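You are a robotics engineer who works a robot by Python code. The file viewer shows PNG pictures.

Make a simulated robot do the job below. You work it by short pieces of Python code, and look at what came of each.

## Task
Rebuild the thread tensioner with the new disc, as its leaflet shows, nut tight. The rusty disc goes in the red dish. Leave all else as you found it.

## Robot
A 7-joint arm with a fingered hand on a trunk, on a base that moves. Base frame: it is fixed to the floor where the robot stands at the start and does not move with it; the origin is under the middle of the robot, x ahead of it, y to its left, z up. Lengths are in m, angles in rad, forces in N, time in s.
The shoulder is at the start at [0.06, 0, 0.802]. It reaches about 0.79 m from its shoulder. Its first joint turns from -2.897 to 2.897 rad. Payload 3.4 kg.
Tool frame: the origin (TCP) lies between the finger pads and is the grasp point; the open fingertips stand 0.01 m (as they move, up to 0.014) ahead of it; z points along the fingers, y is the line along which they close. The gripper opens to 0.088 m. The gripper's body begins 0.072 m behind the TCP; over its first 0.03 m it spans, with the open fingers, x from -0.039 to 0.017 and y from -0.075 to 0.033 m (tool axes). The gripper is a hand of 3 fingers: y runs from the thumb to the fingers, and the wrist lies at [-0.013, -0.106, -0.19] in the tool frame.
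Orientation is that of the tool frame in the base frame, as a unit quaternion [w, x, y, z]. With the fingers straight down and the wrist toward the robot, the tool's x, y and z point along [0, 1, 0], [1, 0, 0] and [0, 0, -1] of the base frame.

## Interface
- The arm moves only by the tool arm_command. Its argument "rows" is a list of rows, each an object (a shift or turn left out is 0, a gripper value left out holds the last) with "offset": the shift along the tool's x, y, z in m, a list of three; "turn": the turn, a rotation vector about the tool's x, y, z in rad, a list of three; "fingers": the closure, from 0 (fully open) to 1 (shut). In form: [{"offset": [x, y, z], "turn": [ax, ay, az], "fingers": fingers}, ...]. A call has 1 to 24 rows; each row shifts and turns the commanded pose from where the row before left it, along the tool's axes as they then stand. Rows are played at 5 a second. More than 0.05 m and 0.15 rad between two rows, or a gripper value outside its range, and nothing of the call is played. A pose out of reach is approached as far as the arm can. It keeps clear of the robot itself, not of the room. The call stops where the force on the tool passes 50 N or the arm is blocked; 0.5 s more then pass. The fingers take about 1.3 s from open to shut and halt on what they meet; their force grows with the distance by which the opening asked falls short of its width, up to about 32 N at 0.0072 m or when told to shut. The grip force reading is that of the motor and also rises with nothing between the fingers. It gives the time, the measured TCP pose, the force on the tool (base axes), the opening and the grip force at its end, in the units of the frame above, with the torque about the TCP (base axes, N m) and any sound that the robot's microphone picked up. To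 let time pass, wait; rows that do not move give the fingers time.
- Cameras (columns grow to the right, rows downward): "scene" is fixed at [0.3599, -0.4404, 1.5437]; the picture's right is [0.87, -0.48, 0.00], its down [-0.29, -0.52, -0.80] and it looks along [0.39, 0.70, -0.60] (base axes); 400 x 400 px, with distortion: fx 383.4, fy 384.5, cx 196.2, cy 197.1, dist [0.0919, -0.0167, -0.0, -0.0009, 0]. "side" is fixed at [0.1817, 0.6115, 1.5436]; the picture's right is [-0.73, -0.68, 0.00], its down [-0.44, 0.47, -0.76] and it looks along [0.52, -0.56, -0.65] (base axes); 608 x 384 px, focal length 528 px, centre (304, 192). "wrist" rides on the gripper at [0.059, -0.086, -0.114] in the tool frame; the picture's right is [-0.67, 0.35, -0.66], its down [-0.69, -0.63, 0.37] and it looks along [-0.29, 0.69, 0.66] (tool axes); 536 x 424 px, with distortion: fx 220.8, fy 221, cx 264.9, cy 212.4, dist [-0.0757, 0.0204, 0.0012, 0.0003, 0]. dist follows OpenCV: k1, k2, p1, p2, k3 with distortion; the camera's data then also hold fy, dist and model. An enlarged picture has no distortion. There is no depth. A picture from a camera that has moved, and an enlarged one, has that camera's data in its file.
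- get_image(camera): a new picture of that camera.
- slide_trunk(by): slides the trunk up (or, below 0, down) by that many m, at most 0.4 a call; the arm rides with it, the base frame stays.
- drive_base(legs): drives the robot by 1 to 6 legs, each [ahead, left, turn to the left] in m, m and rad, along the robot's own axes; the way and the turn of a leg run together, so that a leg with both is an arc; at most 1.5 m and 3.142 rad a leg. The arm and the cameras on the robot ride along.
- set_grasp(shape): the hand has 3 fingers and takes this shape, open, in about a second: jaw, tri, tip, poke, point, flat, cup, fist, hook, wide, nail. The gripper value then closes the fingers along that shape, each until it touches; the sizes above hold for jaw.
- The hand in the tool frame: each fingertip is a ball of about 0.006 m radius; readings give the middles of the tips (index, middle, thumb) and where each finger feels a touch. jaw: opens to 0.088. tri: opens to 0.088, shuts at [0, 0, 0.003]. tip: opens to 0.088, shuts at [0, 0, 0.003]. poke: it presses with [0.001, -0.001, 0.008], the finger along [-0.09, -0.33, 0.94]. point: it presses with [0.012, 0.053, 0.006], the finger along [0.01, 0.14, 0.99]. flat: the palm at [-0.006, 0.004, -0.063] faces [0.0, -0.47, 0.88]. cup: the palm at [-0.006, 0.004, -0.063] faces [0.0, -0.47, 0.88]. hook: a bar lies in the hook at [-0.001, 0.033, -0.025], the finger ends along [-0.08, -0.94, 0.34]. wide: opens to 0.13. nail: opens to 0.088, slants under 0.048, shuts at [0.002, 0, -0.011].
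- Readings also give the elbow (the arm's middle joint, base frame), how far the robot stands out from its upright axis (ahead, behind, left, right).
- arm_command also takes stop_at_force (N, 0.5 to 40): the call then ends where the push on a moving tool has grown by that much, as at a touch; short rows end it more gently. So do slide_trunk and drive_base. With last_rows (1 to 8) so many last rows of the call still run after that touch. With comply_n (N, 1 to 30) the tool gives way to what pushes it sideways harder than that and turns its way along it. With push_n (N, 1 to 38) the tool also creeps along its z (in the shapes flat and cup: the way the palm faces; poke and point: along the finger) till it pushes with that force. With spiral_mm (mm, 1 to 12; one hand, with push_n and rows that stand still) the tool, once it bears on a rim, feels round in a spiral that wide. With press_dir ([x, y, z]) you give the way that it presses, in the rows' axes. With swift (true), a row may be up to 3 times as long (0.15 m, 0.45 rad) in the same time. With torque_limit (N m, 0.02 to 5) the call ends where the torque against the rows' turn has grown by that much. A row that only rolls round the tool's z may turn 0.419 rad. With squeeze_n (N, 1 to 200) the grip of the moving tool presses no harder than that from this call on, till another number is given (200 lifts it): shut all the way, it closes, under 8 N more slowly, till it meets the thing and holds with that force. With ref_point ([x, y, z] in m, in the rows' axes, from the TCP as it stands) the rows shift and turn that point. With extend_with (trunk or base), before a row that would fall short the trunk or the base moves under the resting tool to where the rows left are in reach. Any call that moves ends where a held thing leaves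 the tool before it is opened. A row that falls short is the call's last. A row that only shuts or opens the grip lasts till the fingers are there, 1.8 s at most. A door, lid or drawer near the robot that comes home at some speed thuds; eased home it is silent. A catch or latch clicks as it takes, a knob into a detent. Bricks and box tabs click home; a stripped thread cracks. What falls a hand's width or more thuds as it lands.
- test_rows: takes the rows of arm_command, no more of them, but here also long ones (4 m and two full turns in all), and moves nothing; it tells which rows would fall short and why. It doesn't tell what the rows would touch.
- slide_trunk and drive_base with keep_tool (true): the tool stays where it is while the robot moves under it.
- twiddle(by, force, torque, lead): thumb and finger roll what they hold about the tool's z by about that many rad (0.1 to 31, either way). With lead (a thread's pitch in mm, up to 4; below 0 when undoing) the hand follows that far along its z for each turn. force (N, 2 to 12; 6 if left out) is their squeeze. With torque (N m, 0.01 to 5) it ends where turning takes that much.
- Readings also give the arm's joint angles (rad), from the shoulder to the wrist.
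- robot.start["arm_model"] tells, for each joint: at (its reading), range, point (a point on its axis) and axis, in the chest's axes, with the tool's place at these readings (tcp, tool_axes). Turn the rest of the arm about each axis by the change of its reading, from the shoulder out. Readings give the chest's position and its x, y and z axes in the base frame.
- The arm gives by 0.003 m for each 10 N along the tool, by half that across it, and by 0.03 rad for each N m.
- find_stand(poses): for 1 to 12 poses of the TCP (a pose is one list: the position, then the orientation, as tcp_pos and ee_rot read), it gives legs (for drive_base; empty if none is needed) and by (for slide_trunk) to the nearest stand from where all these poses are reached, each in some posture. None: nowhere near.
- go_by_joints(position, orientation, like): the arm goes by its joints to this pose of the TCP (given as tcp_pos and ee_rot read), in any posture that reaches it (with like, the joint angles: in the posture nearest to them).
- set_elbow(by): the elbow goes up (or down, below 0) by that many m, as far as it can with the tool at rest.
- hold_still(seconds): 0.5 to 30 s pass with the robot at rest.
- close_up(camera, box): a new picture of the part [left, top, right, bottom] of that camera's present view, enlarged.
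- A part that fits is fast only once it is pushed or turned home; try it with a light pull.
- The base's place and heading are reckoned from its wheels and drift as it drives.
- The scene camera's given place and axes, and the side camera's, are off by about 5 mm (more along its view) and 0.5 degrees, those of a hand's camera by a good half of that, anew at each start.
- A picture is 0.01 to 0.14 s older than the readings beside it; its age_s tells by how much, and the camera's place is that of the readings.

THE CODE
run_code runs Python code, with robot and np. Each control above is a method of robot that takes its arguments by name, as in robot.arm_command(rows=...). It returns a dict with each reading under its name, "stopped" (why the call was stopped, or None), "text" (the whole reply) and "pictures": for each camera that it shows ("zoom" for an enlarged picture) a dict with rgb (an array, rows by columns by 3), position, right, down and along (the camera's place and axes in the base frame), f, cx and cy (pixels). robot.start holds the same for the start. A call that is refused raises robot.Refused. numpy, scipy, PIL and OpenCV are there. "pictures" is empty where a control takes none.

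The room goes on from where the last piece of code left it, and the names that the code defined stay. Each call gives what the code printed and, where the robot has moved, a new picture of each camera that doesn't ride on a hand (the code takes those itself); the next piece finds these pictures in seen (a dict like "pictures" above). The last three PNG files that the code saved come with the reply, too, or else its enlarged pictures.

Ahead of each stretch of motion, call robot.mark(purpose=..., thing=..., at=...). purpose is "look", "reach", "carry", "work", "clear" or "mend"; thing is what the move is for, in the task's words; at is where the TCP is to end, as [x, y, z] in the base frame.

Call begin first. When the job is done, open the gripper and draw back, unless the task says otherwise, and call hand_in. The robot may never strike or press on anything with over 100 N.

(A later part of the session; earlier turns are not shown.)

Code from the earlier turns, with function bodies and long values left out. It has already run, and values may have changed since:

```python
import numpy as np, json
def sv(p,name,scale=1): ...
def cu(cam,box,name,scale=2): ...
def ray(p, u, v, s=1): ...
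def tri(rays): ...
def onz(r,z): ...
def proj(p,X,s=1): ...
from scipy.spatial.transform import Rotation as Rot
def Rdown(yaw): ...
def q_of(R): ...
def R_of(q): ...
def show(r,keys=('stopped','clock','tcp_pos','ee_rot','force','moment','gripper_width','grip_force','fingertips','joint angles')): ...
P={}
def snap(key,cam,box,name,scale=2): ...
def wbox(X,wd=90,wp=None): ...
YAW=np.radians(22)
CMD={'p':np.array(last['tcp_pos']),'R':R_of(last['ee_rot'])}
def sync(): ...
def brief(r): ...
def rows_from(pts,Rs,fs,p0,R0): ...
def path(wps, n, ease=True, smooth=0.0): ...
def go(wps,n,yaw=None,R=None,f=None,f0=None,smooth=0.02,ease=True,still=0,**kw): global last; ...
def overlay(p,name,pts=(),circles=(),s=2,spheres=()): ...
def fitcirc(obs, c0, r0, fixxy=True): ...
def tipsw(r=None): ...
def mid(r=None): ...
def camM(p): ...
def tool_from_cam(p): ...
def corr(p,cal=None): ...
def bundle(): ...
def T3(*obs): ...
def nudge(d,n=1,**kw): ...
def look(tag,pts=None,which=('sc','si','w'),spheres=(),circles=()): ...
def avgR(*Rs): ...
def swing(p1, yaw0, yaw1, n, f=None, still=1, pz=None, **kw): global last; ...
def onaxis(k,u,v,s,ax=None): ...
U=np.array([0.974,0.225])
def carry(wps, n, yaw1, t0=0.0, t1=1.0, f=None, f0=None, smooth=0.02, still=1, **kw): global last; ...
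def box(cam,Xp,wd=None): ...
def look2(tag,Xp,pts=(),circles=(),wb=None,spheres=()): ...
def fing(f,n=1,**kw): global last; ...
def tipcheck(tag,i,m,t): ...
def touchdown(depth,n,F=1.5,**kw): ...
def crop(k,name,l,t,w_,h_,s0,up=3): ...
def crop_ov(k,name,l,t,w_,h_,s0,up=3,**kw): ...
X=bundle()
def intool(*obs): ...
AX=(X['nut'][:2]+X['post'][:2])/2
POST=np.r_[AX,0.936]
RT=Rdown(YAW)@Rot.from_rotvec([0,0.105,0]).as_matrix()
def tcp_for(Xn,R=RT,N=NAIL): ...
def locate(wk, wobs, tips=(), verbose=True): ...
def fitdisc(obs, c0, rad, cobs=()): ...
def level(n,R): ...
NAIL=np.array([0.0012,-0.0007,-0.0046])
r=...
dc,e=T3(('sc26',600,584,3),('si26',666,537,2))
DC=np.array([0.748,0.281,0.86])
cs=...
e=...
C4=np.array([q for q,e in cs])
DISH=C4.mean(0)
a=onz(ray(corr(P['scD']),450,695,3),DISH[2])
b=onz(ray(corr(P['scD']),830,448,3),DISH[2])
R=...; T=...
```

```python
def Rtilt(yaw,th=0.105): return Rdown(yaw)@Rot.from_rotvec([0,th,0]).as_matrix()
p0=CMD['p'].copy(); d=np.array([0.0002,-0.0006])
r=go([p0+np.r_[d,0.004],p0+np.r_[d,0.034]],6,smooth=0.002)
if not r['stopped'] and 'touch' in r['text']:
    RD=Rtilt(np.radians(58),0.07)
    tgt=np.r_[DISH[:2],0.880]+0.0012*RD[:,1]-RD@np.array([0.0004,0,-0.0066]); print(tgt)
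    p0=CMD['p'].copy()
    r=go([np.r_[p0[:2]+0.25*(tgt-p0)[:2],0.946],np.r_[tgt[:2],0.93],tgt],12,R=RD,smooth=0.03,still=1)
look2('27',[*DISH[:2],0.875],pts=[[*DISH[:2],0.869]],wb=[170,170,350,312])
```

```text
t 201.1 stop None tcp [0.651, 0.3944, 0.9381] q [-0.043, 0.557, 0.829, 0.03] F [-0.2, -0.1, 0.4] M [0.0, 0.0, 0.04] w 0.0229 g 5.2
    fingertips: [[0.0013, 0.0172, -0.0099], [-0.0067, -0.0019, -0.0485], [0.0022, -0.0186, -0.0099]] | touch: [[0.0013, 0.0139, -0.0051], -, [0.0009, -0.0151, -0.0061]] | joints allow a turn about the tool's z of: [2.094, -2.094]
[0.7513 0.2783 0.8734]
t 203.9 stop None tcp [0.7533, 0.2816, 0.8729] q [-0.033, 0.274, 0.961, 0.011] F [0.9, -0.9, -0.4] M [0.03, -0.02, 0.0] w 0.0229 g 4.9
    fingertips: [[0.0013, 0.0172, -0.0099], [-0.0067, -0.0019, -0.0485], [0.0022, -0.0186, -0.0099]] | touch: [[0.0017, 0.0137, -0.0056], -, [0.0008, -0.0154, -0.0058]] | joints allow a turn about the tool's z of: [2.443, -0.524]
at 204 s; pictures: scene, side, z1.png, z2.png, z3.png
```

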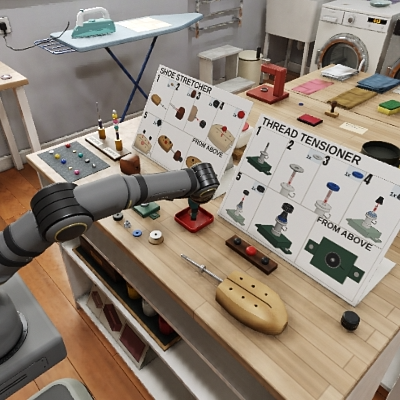

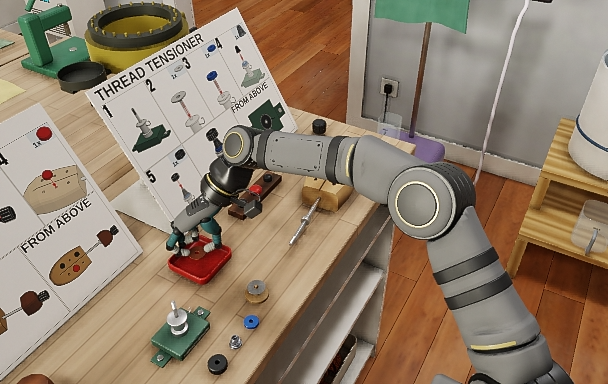

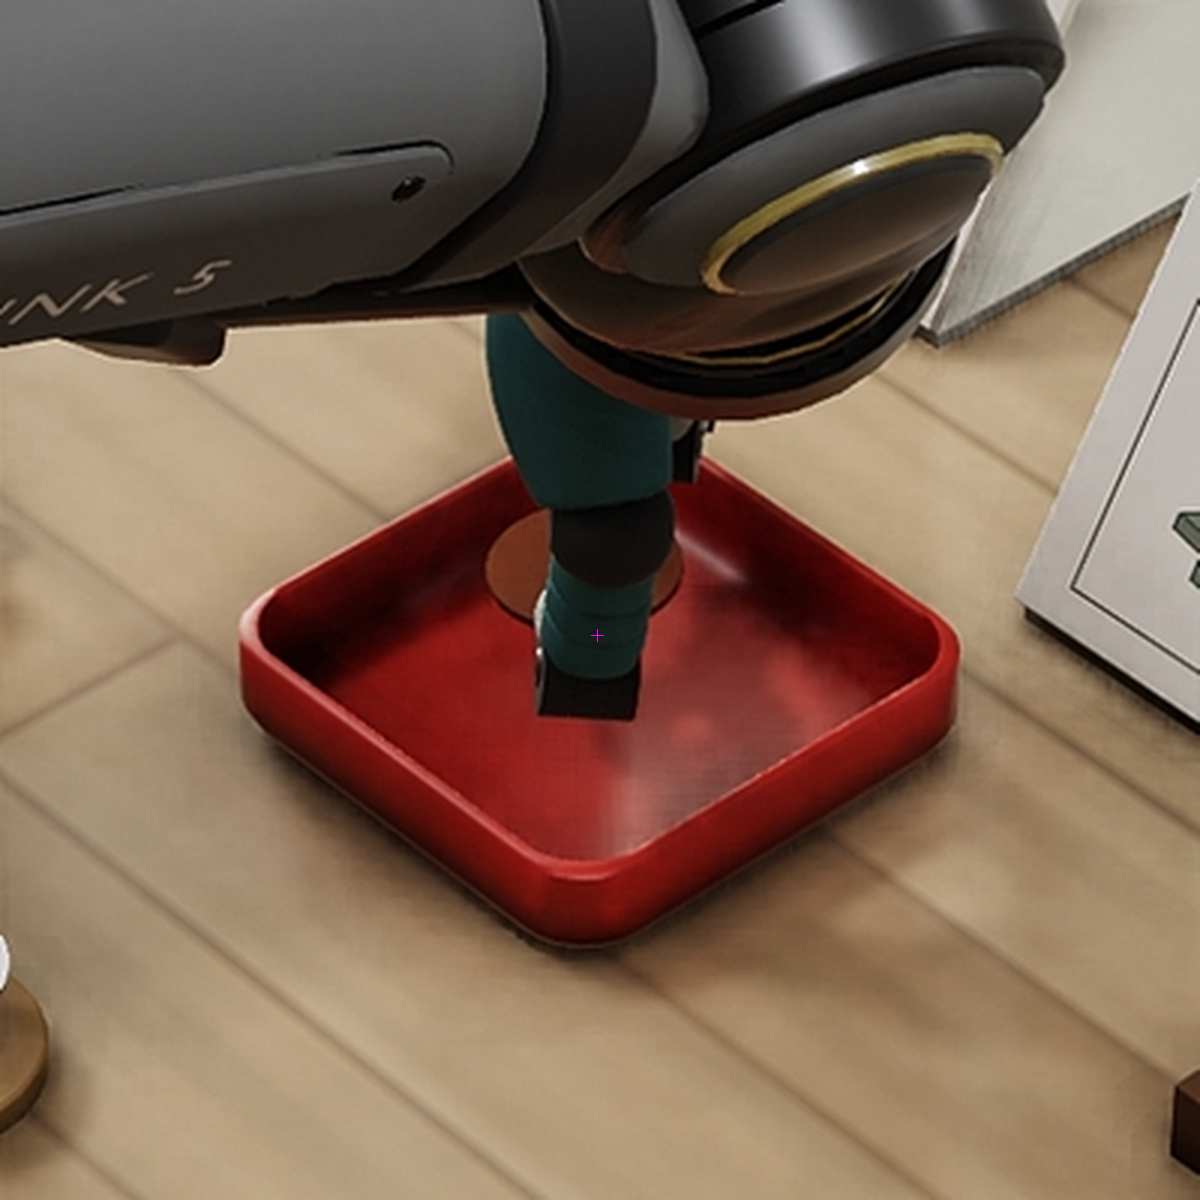

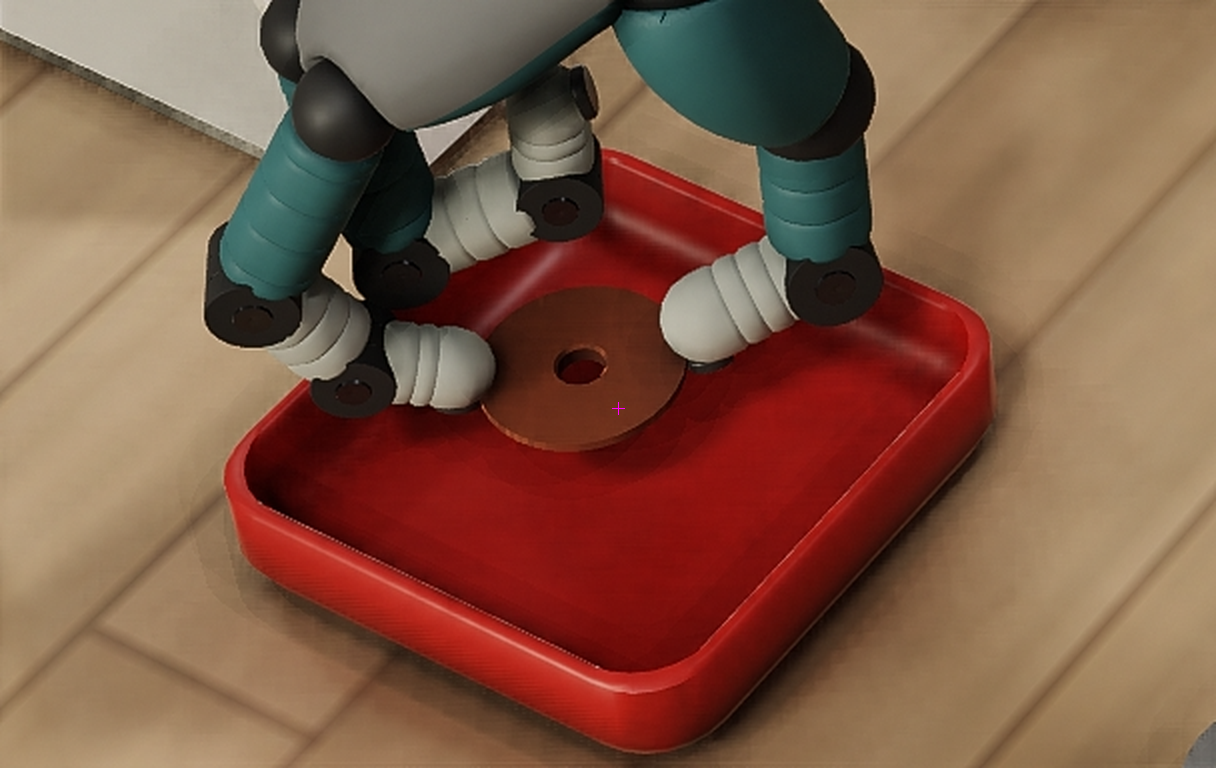

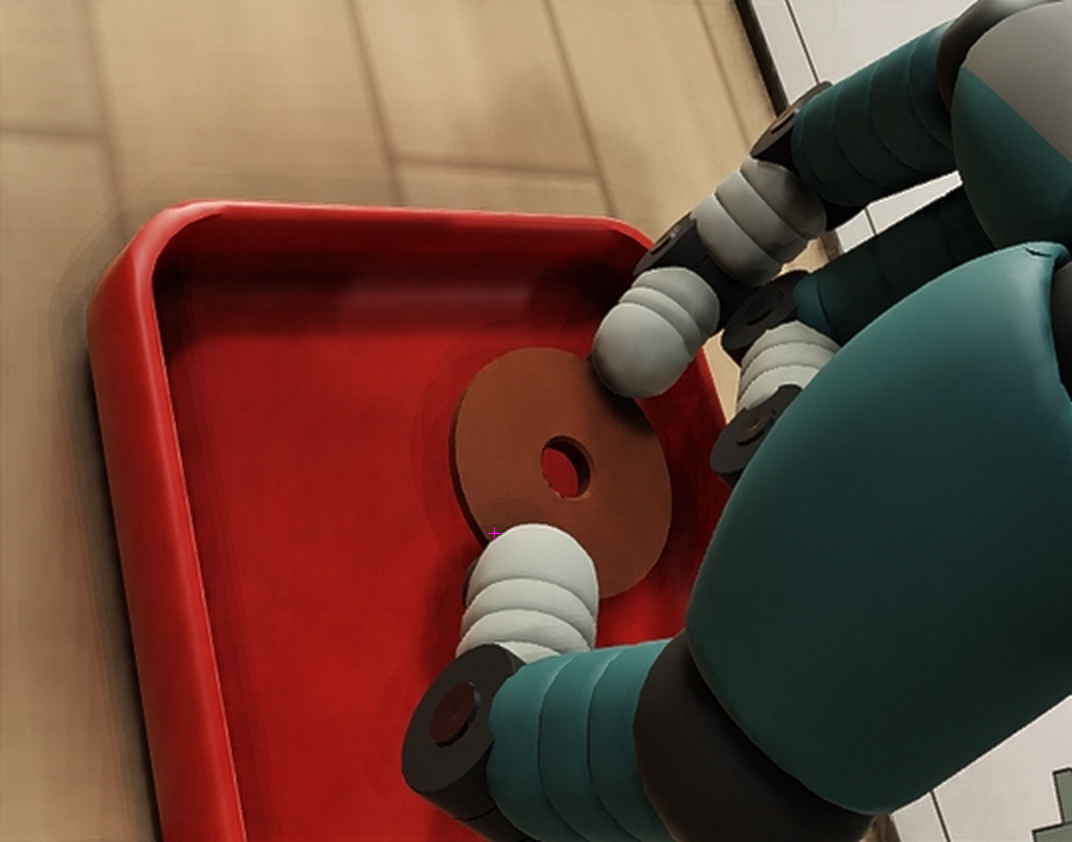

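```python
dc,e=T3(('sc27',584,570,3),('si27',580,365,2)); print(dc,e)
d=DISH[:2]+0.001*RD[:2,1]-dc[:2]; print(d)
r=nudge([d[0],d[1],-0.008],2)
r=touchdown(dc[2]-0.008-0.8545,6,1.8)
look2('28',[*DISH[:2],0.865],wb=[170,170,350,312])
```

```text
[0.7513 0.2813 0.8798] [0.97 0.97]
[-0.0001 -0.0031]
t 204.7 stop None tcp [0.7518, 0.2765, 0.8642] q [-0.033, 0.274, 0.961, 0.011] F [0.2, -0.1, -0.2] M [-0.01, 0.01, -0.02] w 0.0229 g 4.9
    fingertips: [[0.0013, 0.0172, -0.0099], [-0.0067, -0.0019, -0.0485], [0.0022, -0.0186, -0.0099]] | touch: [[0.0006, 0.0141, -0.0062], -, [0.0004, -0.0152, -0.0059]] | joints allow a turn about the tool's z of: [2.443, -0.524]
t 206.6 stop stopped in row 6: the force on the tool changed by as much as was asked; the commanded pose now lies on the row's line, as far along as the tool got tcp [0.7536, 0.2773, 0.8498] q [-0.034, 0.274, 0.961, 0.01] F [0.6, 0.1, 1.3] M [0.01, 0.02, 0.01] w 0.0232 g 5.1
    fingertips: [[0.0026, 0.0162, -0.0105], [-0.0067, -0.0019, -0.0485], [0.0022, -0.0186, -0.0099]] | touch: [[0.0, 0.0137, -0.0055], -, [0.0011, -0.0145, -0.0061]] | joints allow a turn about the tool's z of: [2.618, -0.524] | stopped in row 6: the force on the tool changed by as much as was asked; the commanded pose now lies on the row's line, as far along as the tool got
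at 207 s; pictures: scene, side, z1.png, z2.png, z3.png
```

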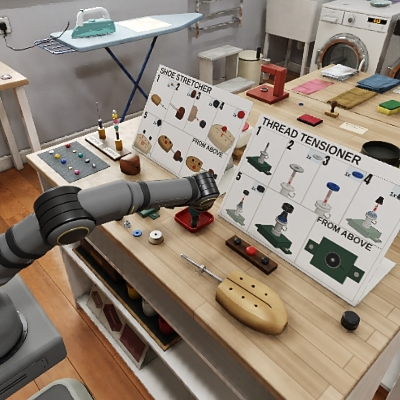

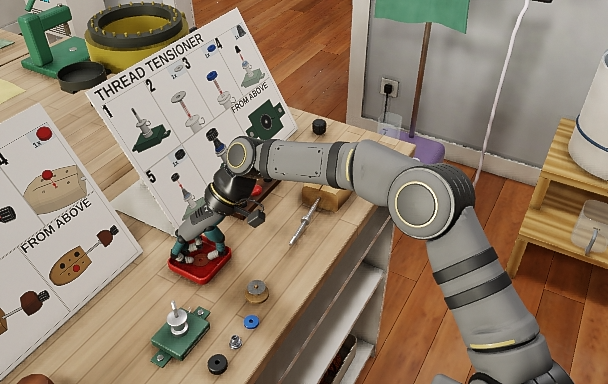

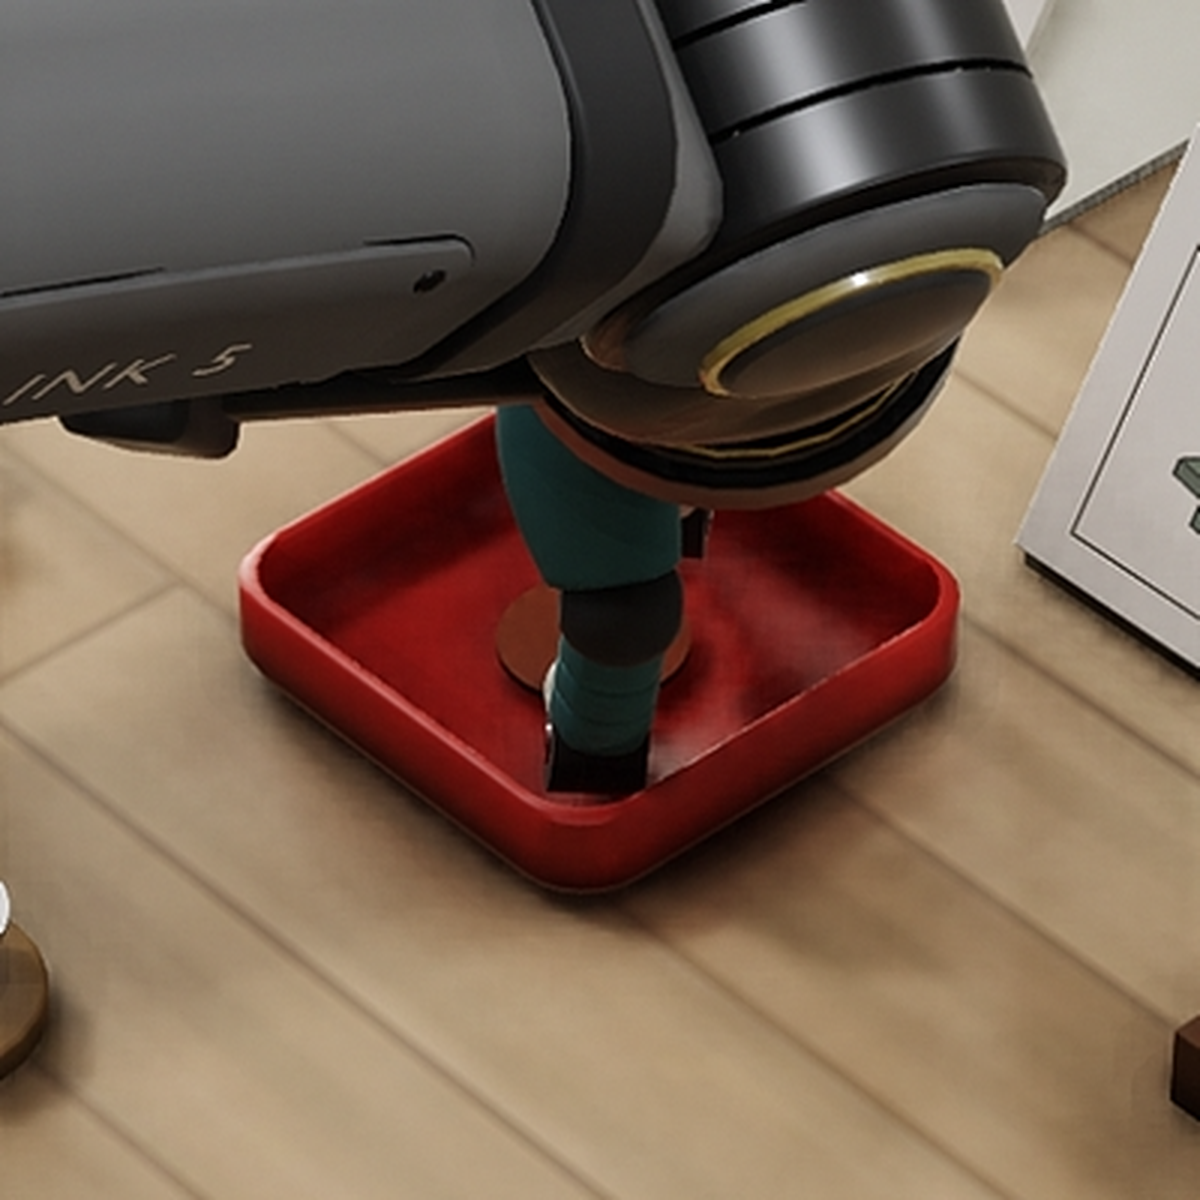

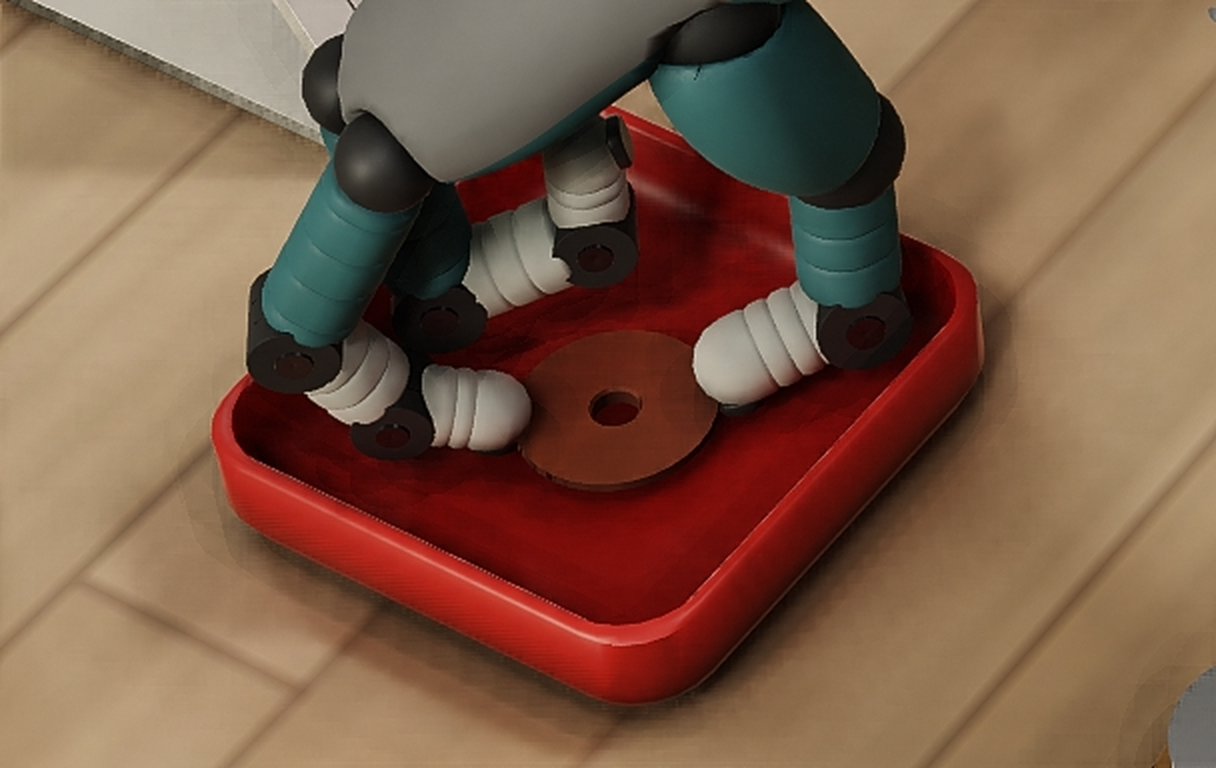

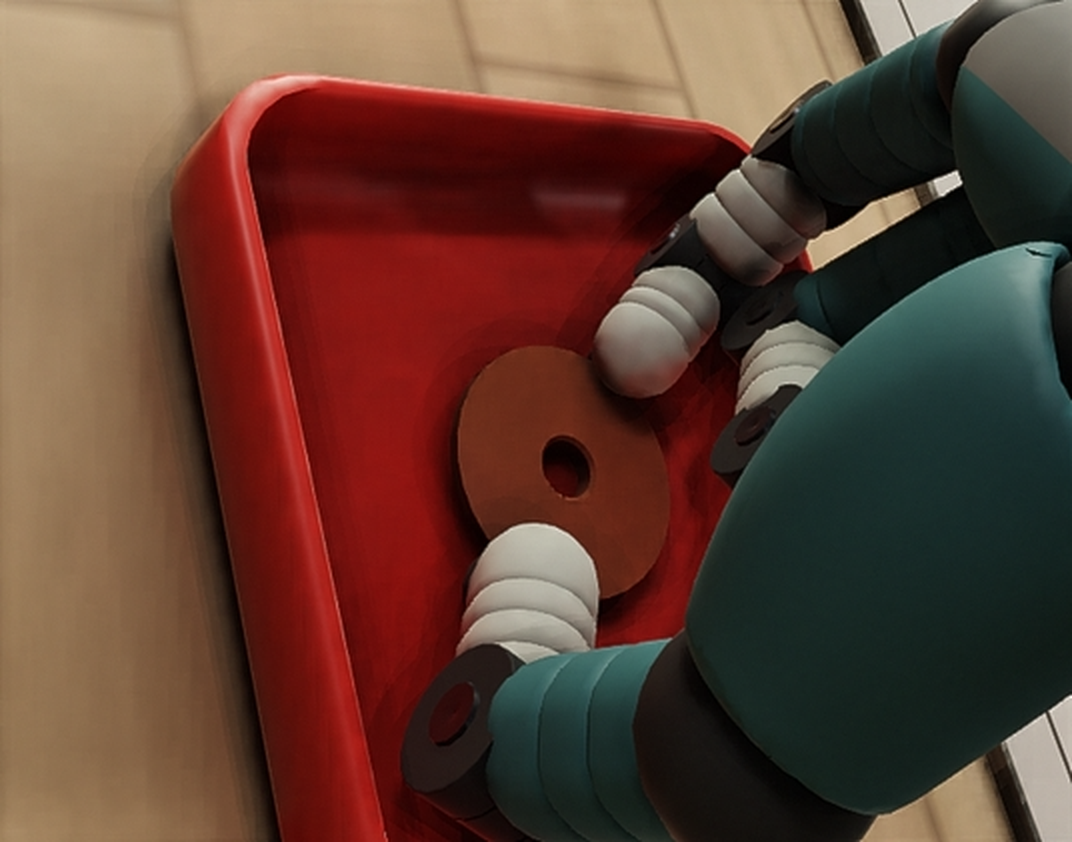

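```python
robot.mark(purpose='clear',thing='rusty disc',at=[*DISH[:2],0.89])
fing(0.655)
ND,n,e=fitdisc([('sc24',833,668,3),('sc24',1044,655,3),('sc24',945,590,3),('sc24',935,735,3),('si_d',508,325,2),('si_d',728,320,2),('si_d',625,238,2),('si_d',612,411,2)],X['disc'],0.015,[('sc24',939,659,3),('si_d',618,324,2)])
print(ND,n,e)
tgt=tcp_for(np.r_[ND[:2],ND[2]-0.0044],RT,np.array([0.0008,-0.0005,-0.0046])); print(tgt)
robot.mark(purpose='reach',thing='new disc',at=list(tgt))
p0=CMD['p'].copy()
r=go([np.r_[p0[:2],0.878]],3,ease=False)
r=go([np.r_[p0[:2],0.905],np.r_[tgt[:2],0.905],tgt+[0,0,0.010]],10,R=RT,f=0.56,f0=0.655,smooth=0.022)
r=go([tgt],3,still=1,stop_at_force=3)
look2('29',ND+[0,0,0.01],pts=[ND])
```

```text
t 207.8 stop None tcp [0.7537, 0.2774, 0.8494] q [-0.034, 0.274, 0.961, 0.01] F [0.0, -0.9, 0.2] M [-0.03, -0.01, -0.01] w 0.0301 g 0.1
    mean force: [0.12, -0.09, 0.79] | fingertips: [[0.0008, 0.0212, -0.0107], [-0.0072, -0.003, -0.042], [0.002, -0.0218, -0.0111]] | joints allow a turn about the tool's z of: [2.618, -0.524]
[0.6273 0.2581 0.8712] [-0.0158 -0.0017  0.9999] [ 0.04 -0.11 -0.15  0.15  0.04 -0.07  0.07 -0.07]
[0.6279 0.258  0.8621]
t 208.9 stop None tcp [0.7511, 0.2773, 0.8797] q [-0.034, 0.274, 0.961, 0.01] F [-0.3, -0.2, 0.3] M [0.01, 0.0, -0.01] w 0.0301 g 0.2
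    fingertips: [[0.0008, 0.0212, -0.0107], [-0.0067, -0.0028, -0.0404], [0.002, -0.0218, -0.0111]] | joints allow a turn about the tool's z of: [2.443, -0.524]
t 211.4 stop None tcp [0.6298, 0.2591, 0.8755] q [-0.042, 0.557, 0.829, 0.031] F [-0.3, -1.2, -0.4] M [0.04, 0.02, 0.02] w 0.0382 g 0.0
    fingertips: [[0.0008, 0.0247, -0.0104], [-0.0067, -0.0028, -0.0404], [0.0005, -0.0264, -0.0111]] | joints allow a turn about the tool's z of: [0.175, -2.618]
t 212.4 stop None tcp [0.6287, 0.2586, 0.8668] q [-0.04, 0.555, 0.83, 0.031] F [-0.5, 1.2, 0.0] M [0.05, 0.02, 0.03] w 0.0382 g 0.1
    fingertips: [[0.0008, 0.0247, -0.0104], [-0.0067, -0.0028, -0.0404], [0.0005, -0.0264, -0.0111]] | joints allow a turn about the tool's z of: [0.175, -2.967]
at 212 s; pictures: scene, side, z1.png, z2.png, z3.png
```

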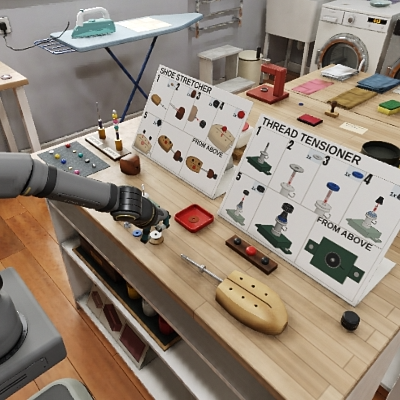

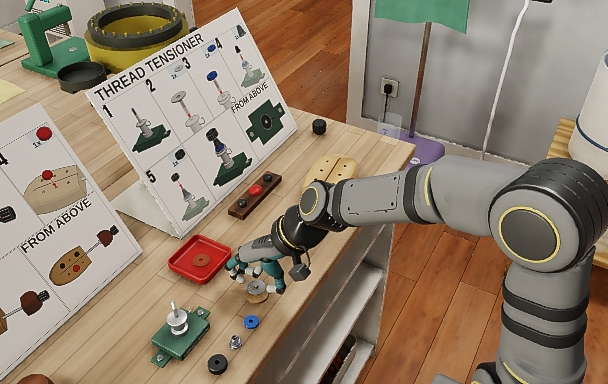

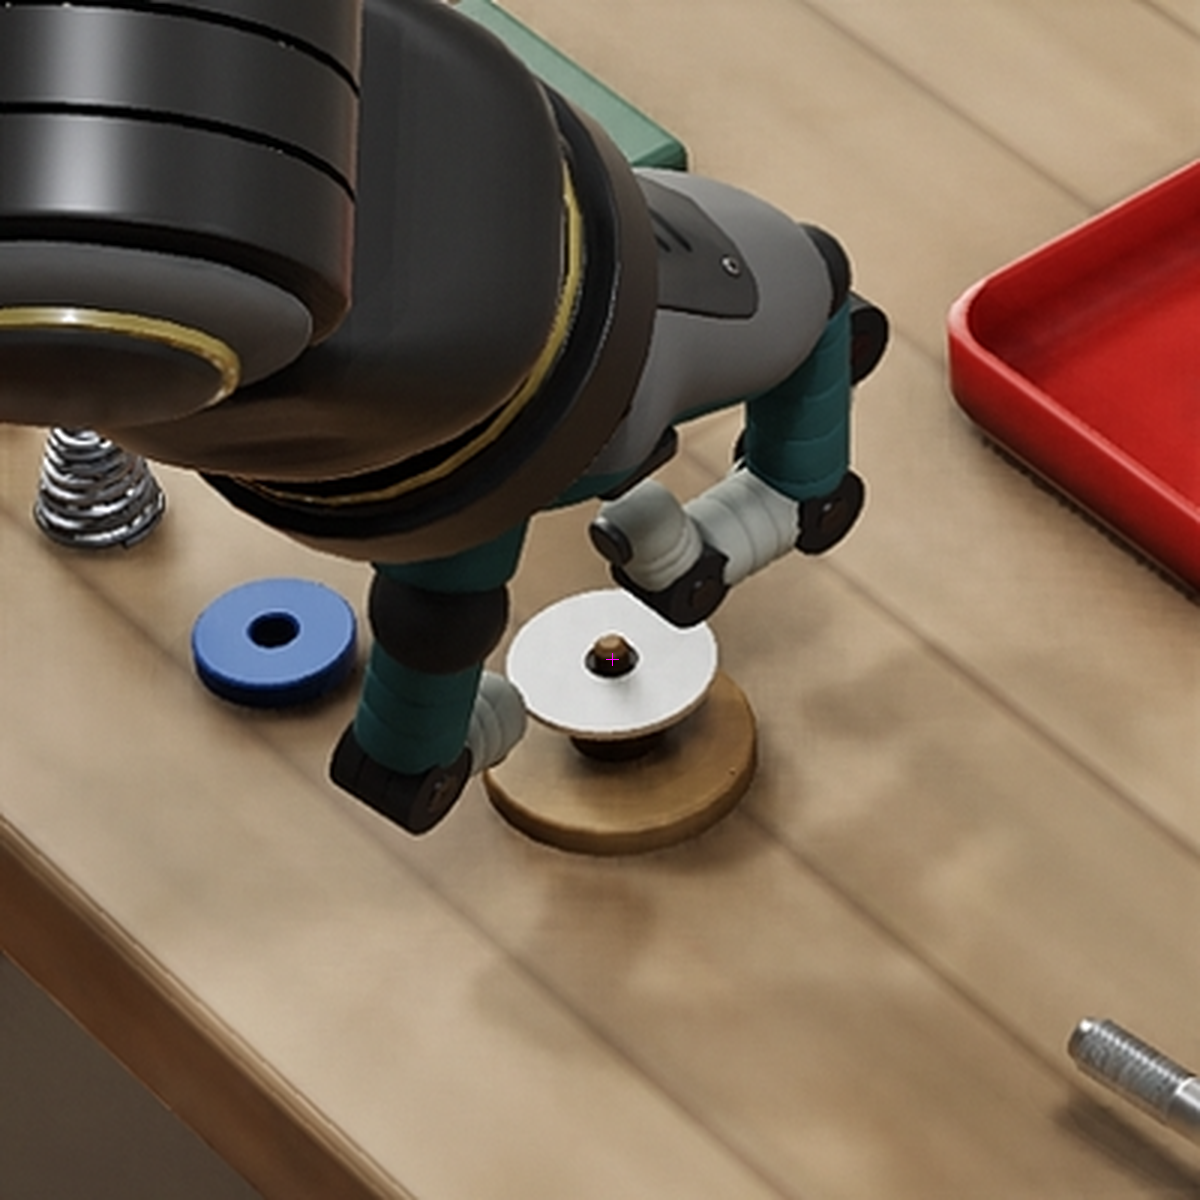

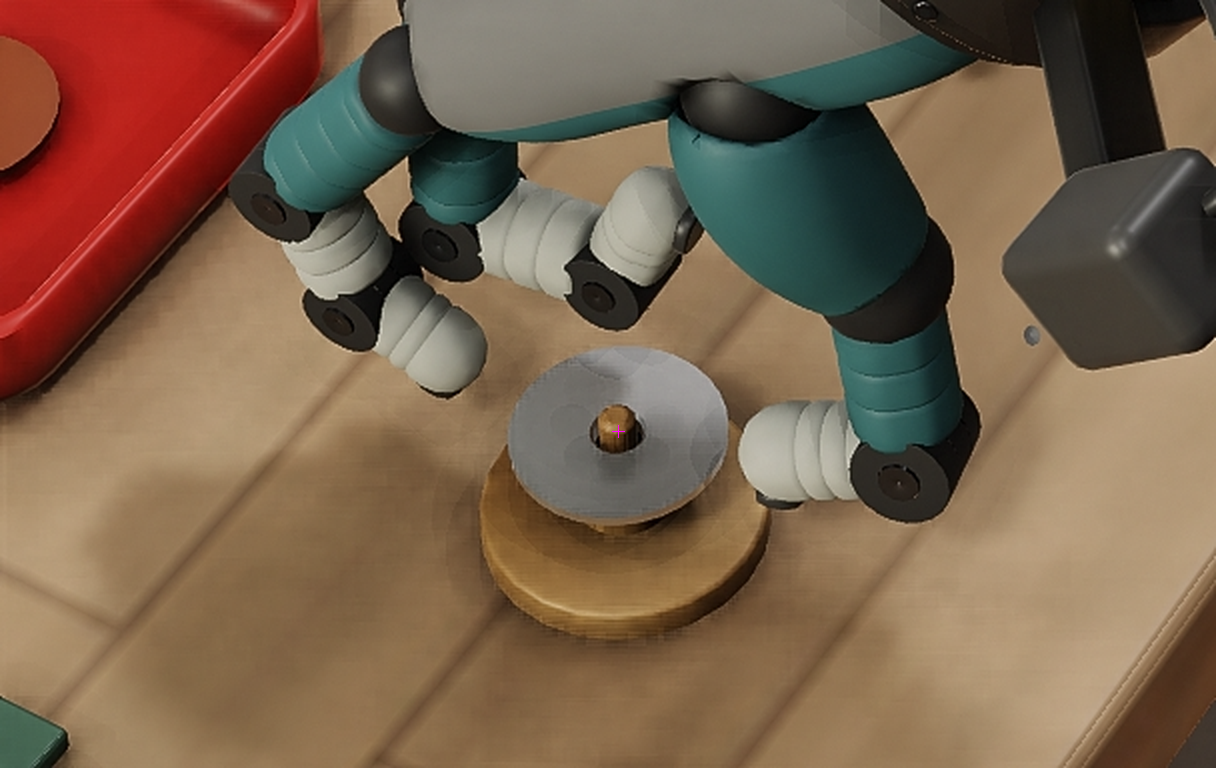

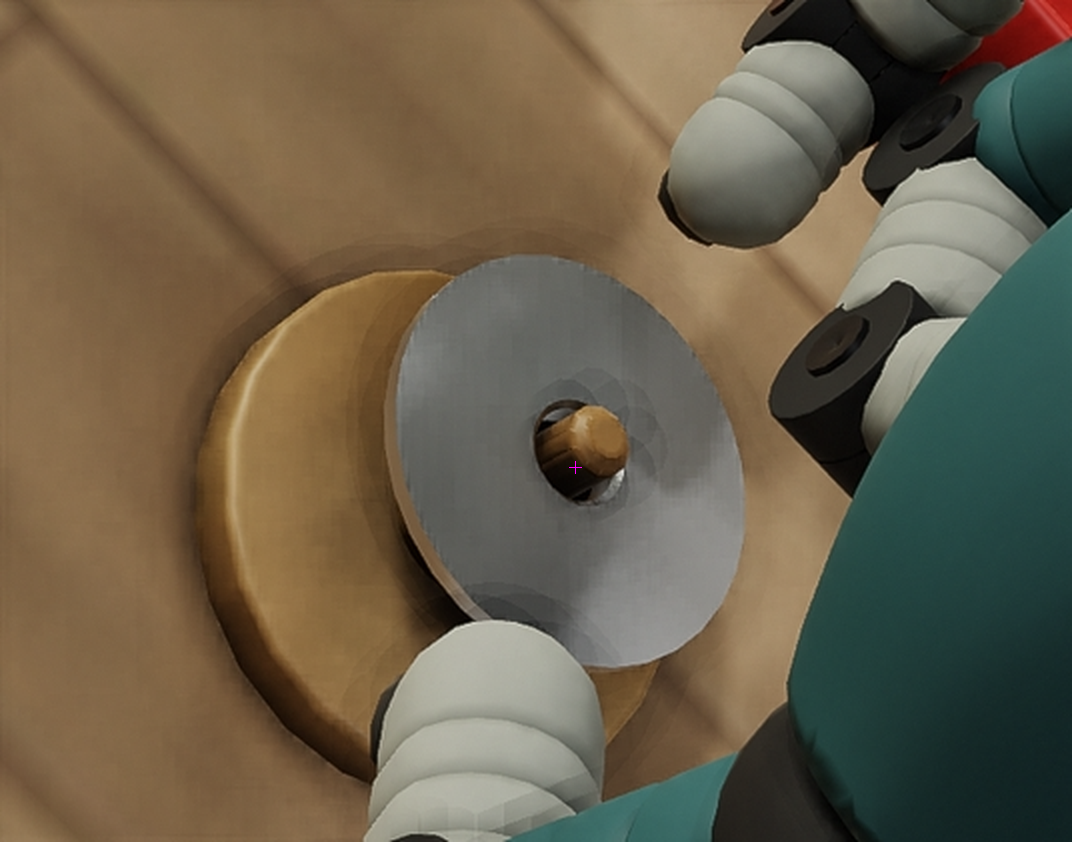

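```python
T,R,tp=locate('w29',[(ND,580,453)],[('sc29',2,486,710,3),('si29',2,788,451,2),('si29',0,442,349,2),('w29',0,746,172,2),('w29',2,492,731,2),('sc29',1,641,519,3),('si29',1,652,211,2)])
for t in tp: print(np.round(1000*Rdown(YAW).T@(t-ND),1))
print(T+R@NAIL, Rot.from_matrix(RT.T@R).as_rotvec())
```

```text
true tcp [0.6279 0.2591 0.8664] cmd [0.6279 0.258  0.8621] diff [-0.   1.1  4.3] cost 9.5
  tip 0 [0.6515 0.268  0.8775] rel axis [-115.4  -47.7]
  tip 1 [0.6292 0.2475 0.9057] rel axis [-126.1  -76. ]
  tip 2 [0.6038 0.2488 0.8783] rel axis [-115.4  -99.1]
[ 0.2 26.1 -6.4]
[-10.5  -2.2 -34.5]
[  0.2 -25.3  -7.1]
[0.6269 0.2595 0.8711] [-0.0028 -0.0022 -0.0052]
at 212 s; pictures: none, as the robot has not moved
```

```python
CMD['p']=T.copy(); CMD['R']=R.copy()
dd=Rdown(YAW)@np.array([-0.0012,-0.0006,0.0039])
r=go([T+dd],2,R=RT,f=0.63,squeeze_n=5)
r=fing(1.0,2,squeeze_n=5)
if 'touch' in r['text']:
    robot.mark(purpose='carry',thing='new disc (onto the post)',at=[*AX,0.897])
    r=nudge([0,0,0.014],4,stop_at_force=4)
look2('30',ND+[0,0,0.015],pts=[ND])
```

```text
t 213.3 stop None tcp [0.6285, 0.2583, 0.8603] q [-0.046, 0.559, 0.827, 0.03] F [0.5, -0.2, -0.3] M [0.01, 0.01, 0.0] w 0.0326 g 0.2
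    fingertips: [[0.0001, 0.0225, -0.0107], [-0.0067, -0.0028, -0.0404], [0.0006, -0.0231, -0.0114]] | joints allow a turn about the tool's z of: [0.175, -2.967]
t 214.5 stop None tcp [0.628, 0.2585, 0.8621] q [-0.045, 0.559, 0.827, 0.031] F [0.1, -0.5, 3.2] M [-0.02, 0.0, 0.04] w 0.0243 g 5.2
    mean force: [0.17, 0.1, 0.76] | fingertips: [[0.0018, 0.0169, -0.0113], [-0.0071, -0.0033, -0.044], [0.002, -0.0186, -0.0121]] | touch: [[0.002, 0.0141, -0.0083], -, [0.0017, -0.0151, -0.0071]] | joints allow a turn about the tool's z of: [0.175, -2.967]
t 215.8 stop None tcp [0.6279, 0.2572, 0.8737] q [-0.045, 0.56, 0.827, 0.031] F [-0.8, -0.1, -0.7] M [0.01, 0.01, -0.03] w 0.0232 g 5.1
    fingertips: [[0.0018, 0.0169, -0.0113], [-0.0073, -0.0037, -0.0471], [0.0014, -0.0185, -0.0124]] | touch: [[0.0008, 0.014, -0.0059], -, [0.0014, -0.0144, -0.0076]] | joints allow a turn about the tool's z of: [0.175, -2.793]
at 216 s; pictures: scene, side, z1.png, z2.png, z3.png
```

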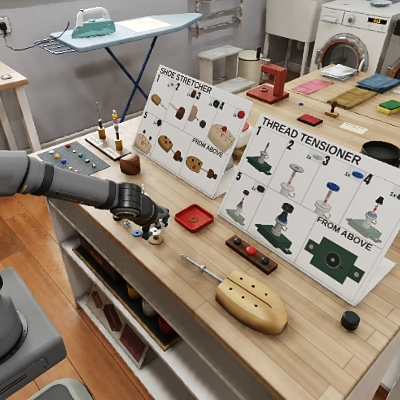

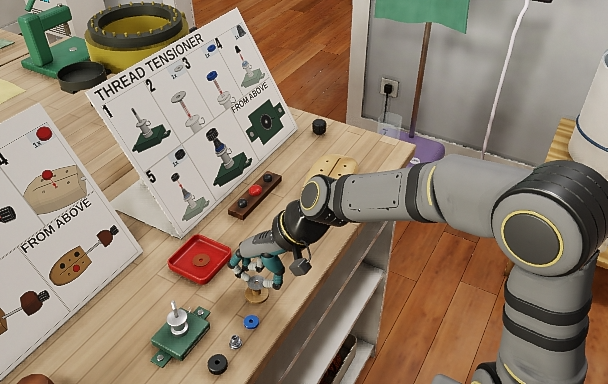

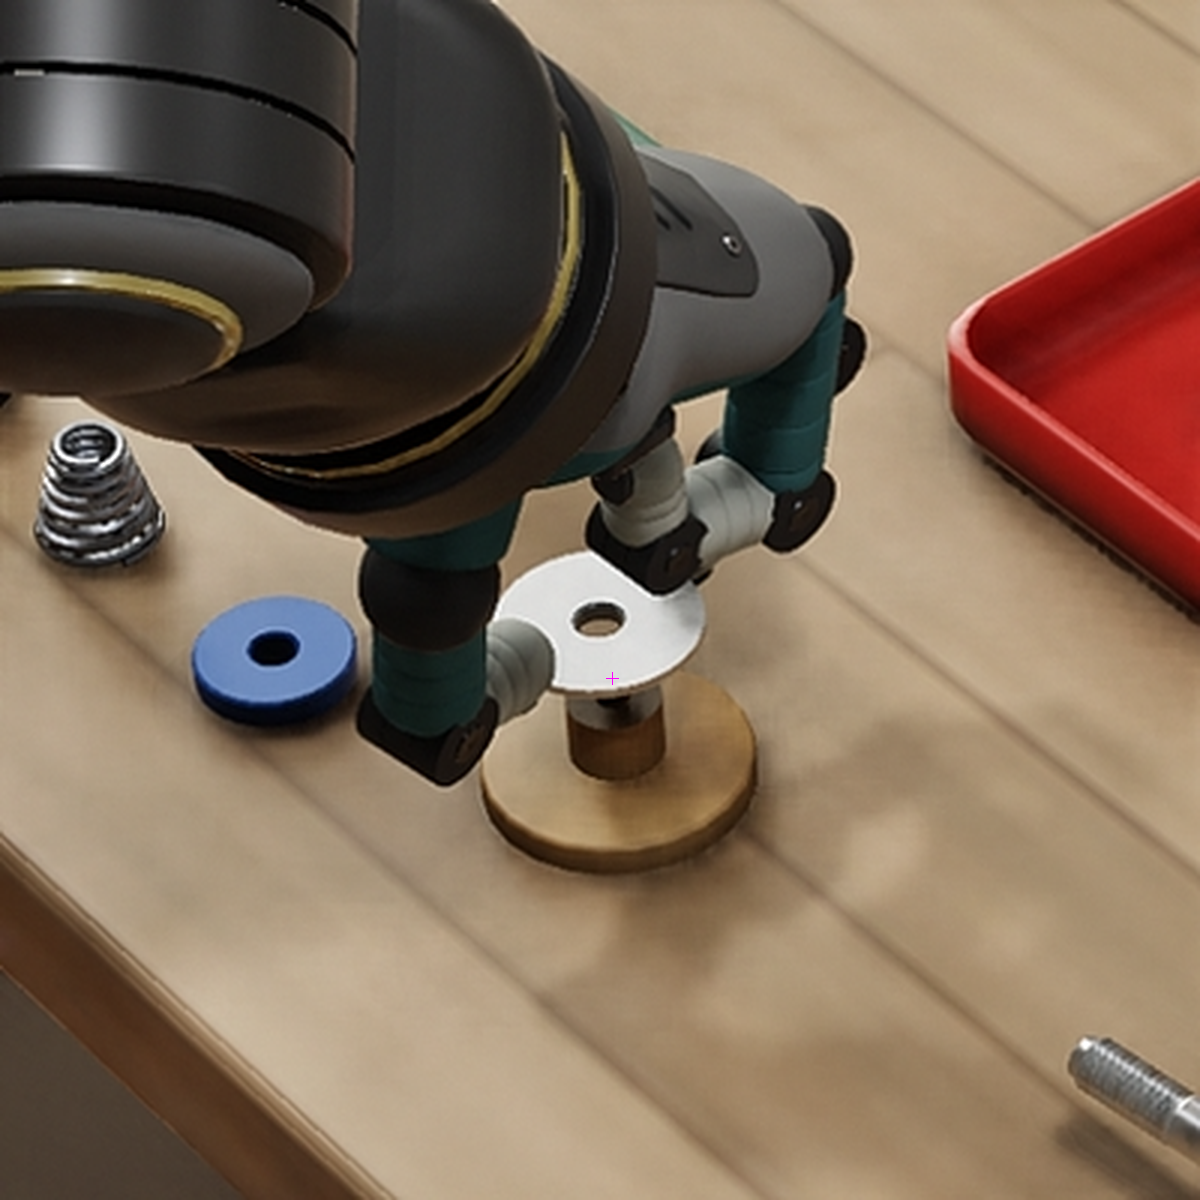

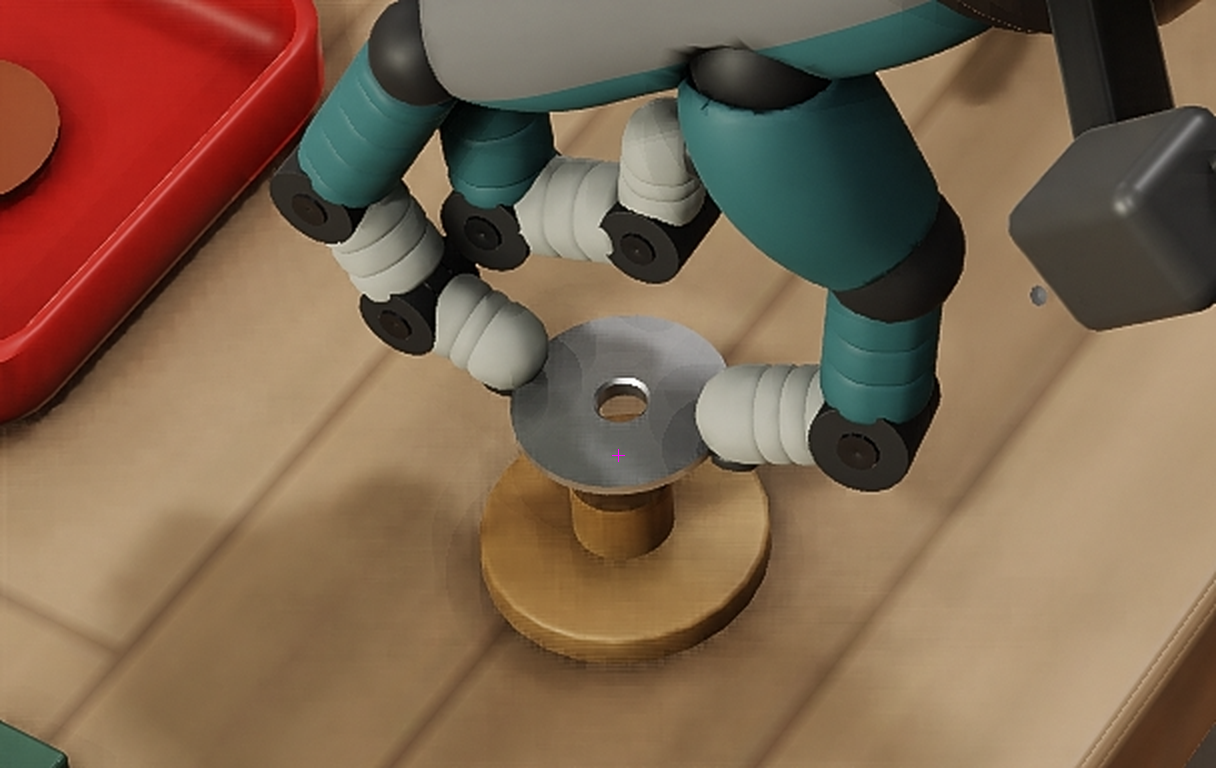

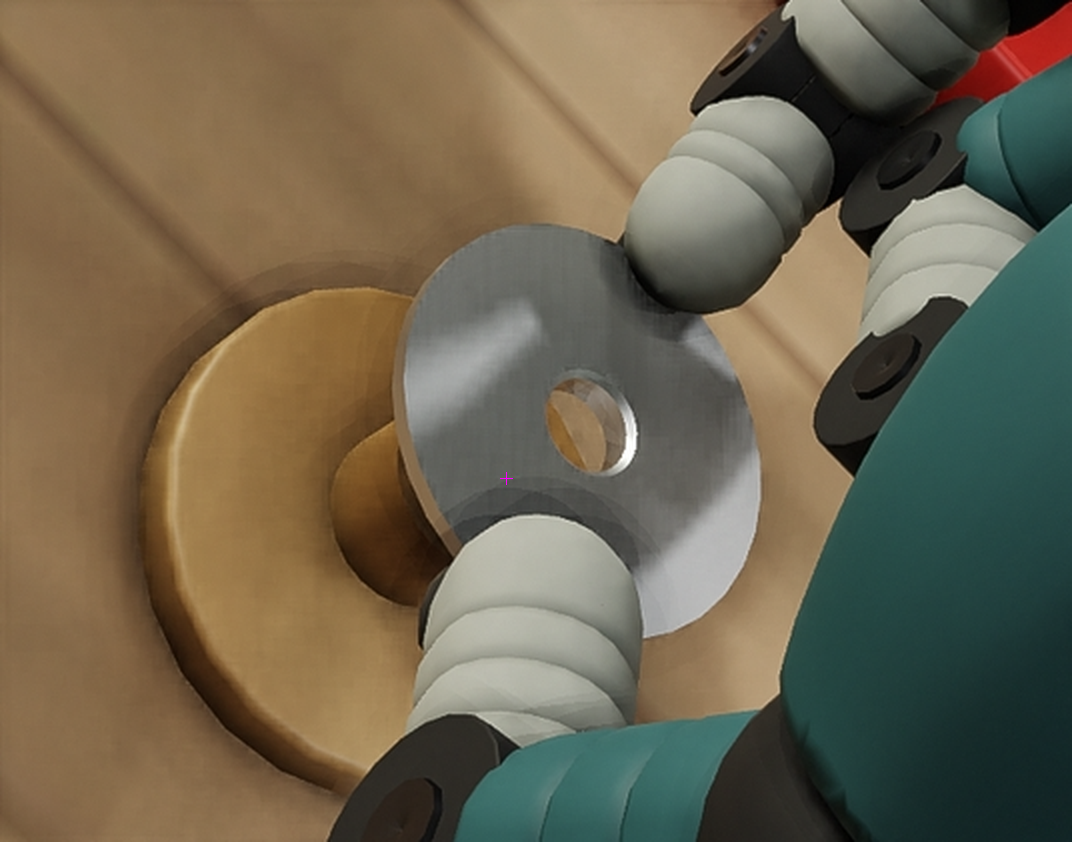

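```python
dc,n,e=fitdisc([('sc30',706,620,3),('sc30',605,691,3),('sc30',560,556,3),('sc30',510,590,3),('sc30',675,668,3),('si30',511,410,2),('si30',630,316,2),('si30',615,486,2),('si30',700,338,2),('si30',540,462,2),('si30',690,463,2)],ND+[0,0,0.012],0.015,[('sc30',599,619,3),('si30',622,399,2)])
print(dc,n,e,dc-CMD['p'])
Rl=CMD['R']
tgt=np.r_[AX,0.9445]-(dc-CMD['p']); p0=CMD['p'].copy()
r=go([np.r_[p0[:2]+0.25*(tgt-p0)[:2],0.945],np.r_[tgt[:2],0.958],tgt],13,smooth=0.025,still=2)
look('31',pts=[POST,np.r_[AX,0.9445]])
```

```text
[0.6261 0.2576 0.8834] [ 0.0105 -0.006   0.9999] [-0.12 -0.09  0.03 -0.35  0.01 -0.07 -0.04  0.02 -0.23 -0.14 -0.11] [-0.0017 -0.0002  0.007 ]
t 218.8 stop None tcp [0.6541, 0.3936, 0.9367] q [-0.045, 0.559, 0.827, 0.031] F [0.0, 0.2, -0.3] M [-0.03, 0.02, 0.0] w 0.0231 g 4.5
    mean force: [0.18, -0.05, -0.13] | fingertips: [[0.0018, 0.0169, -0.0113], [-0.0073, -0.0037, -0.0471], [0.0014, -0.0185, -0.0124]] | touch: [[0.0008, 0.0144, -0.0058], -, [0.0019, -0.0142, -0.007]] | joints allow a turn about the tool's z of: [2.094, -2.094]
at 219 s; pictures: scene, side, z1.png, z2.png, z3.png
```

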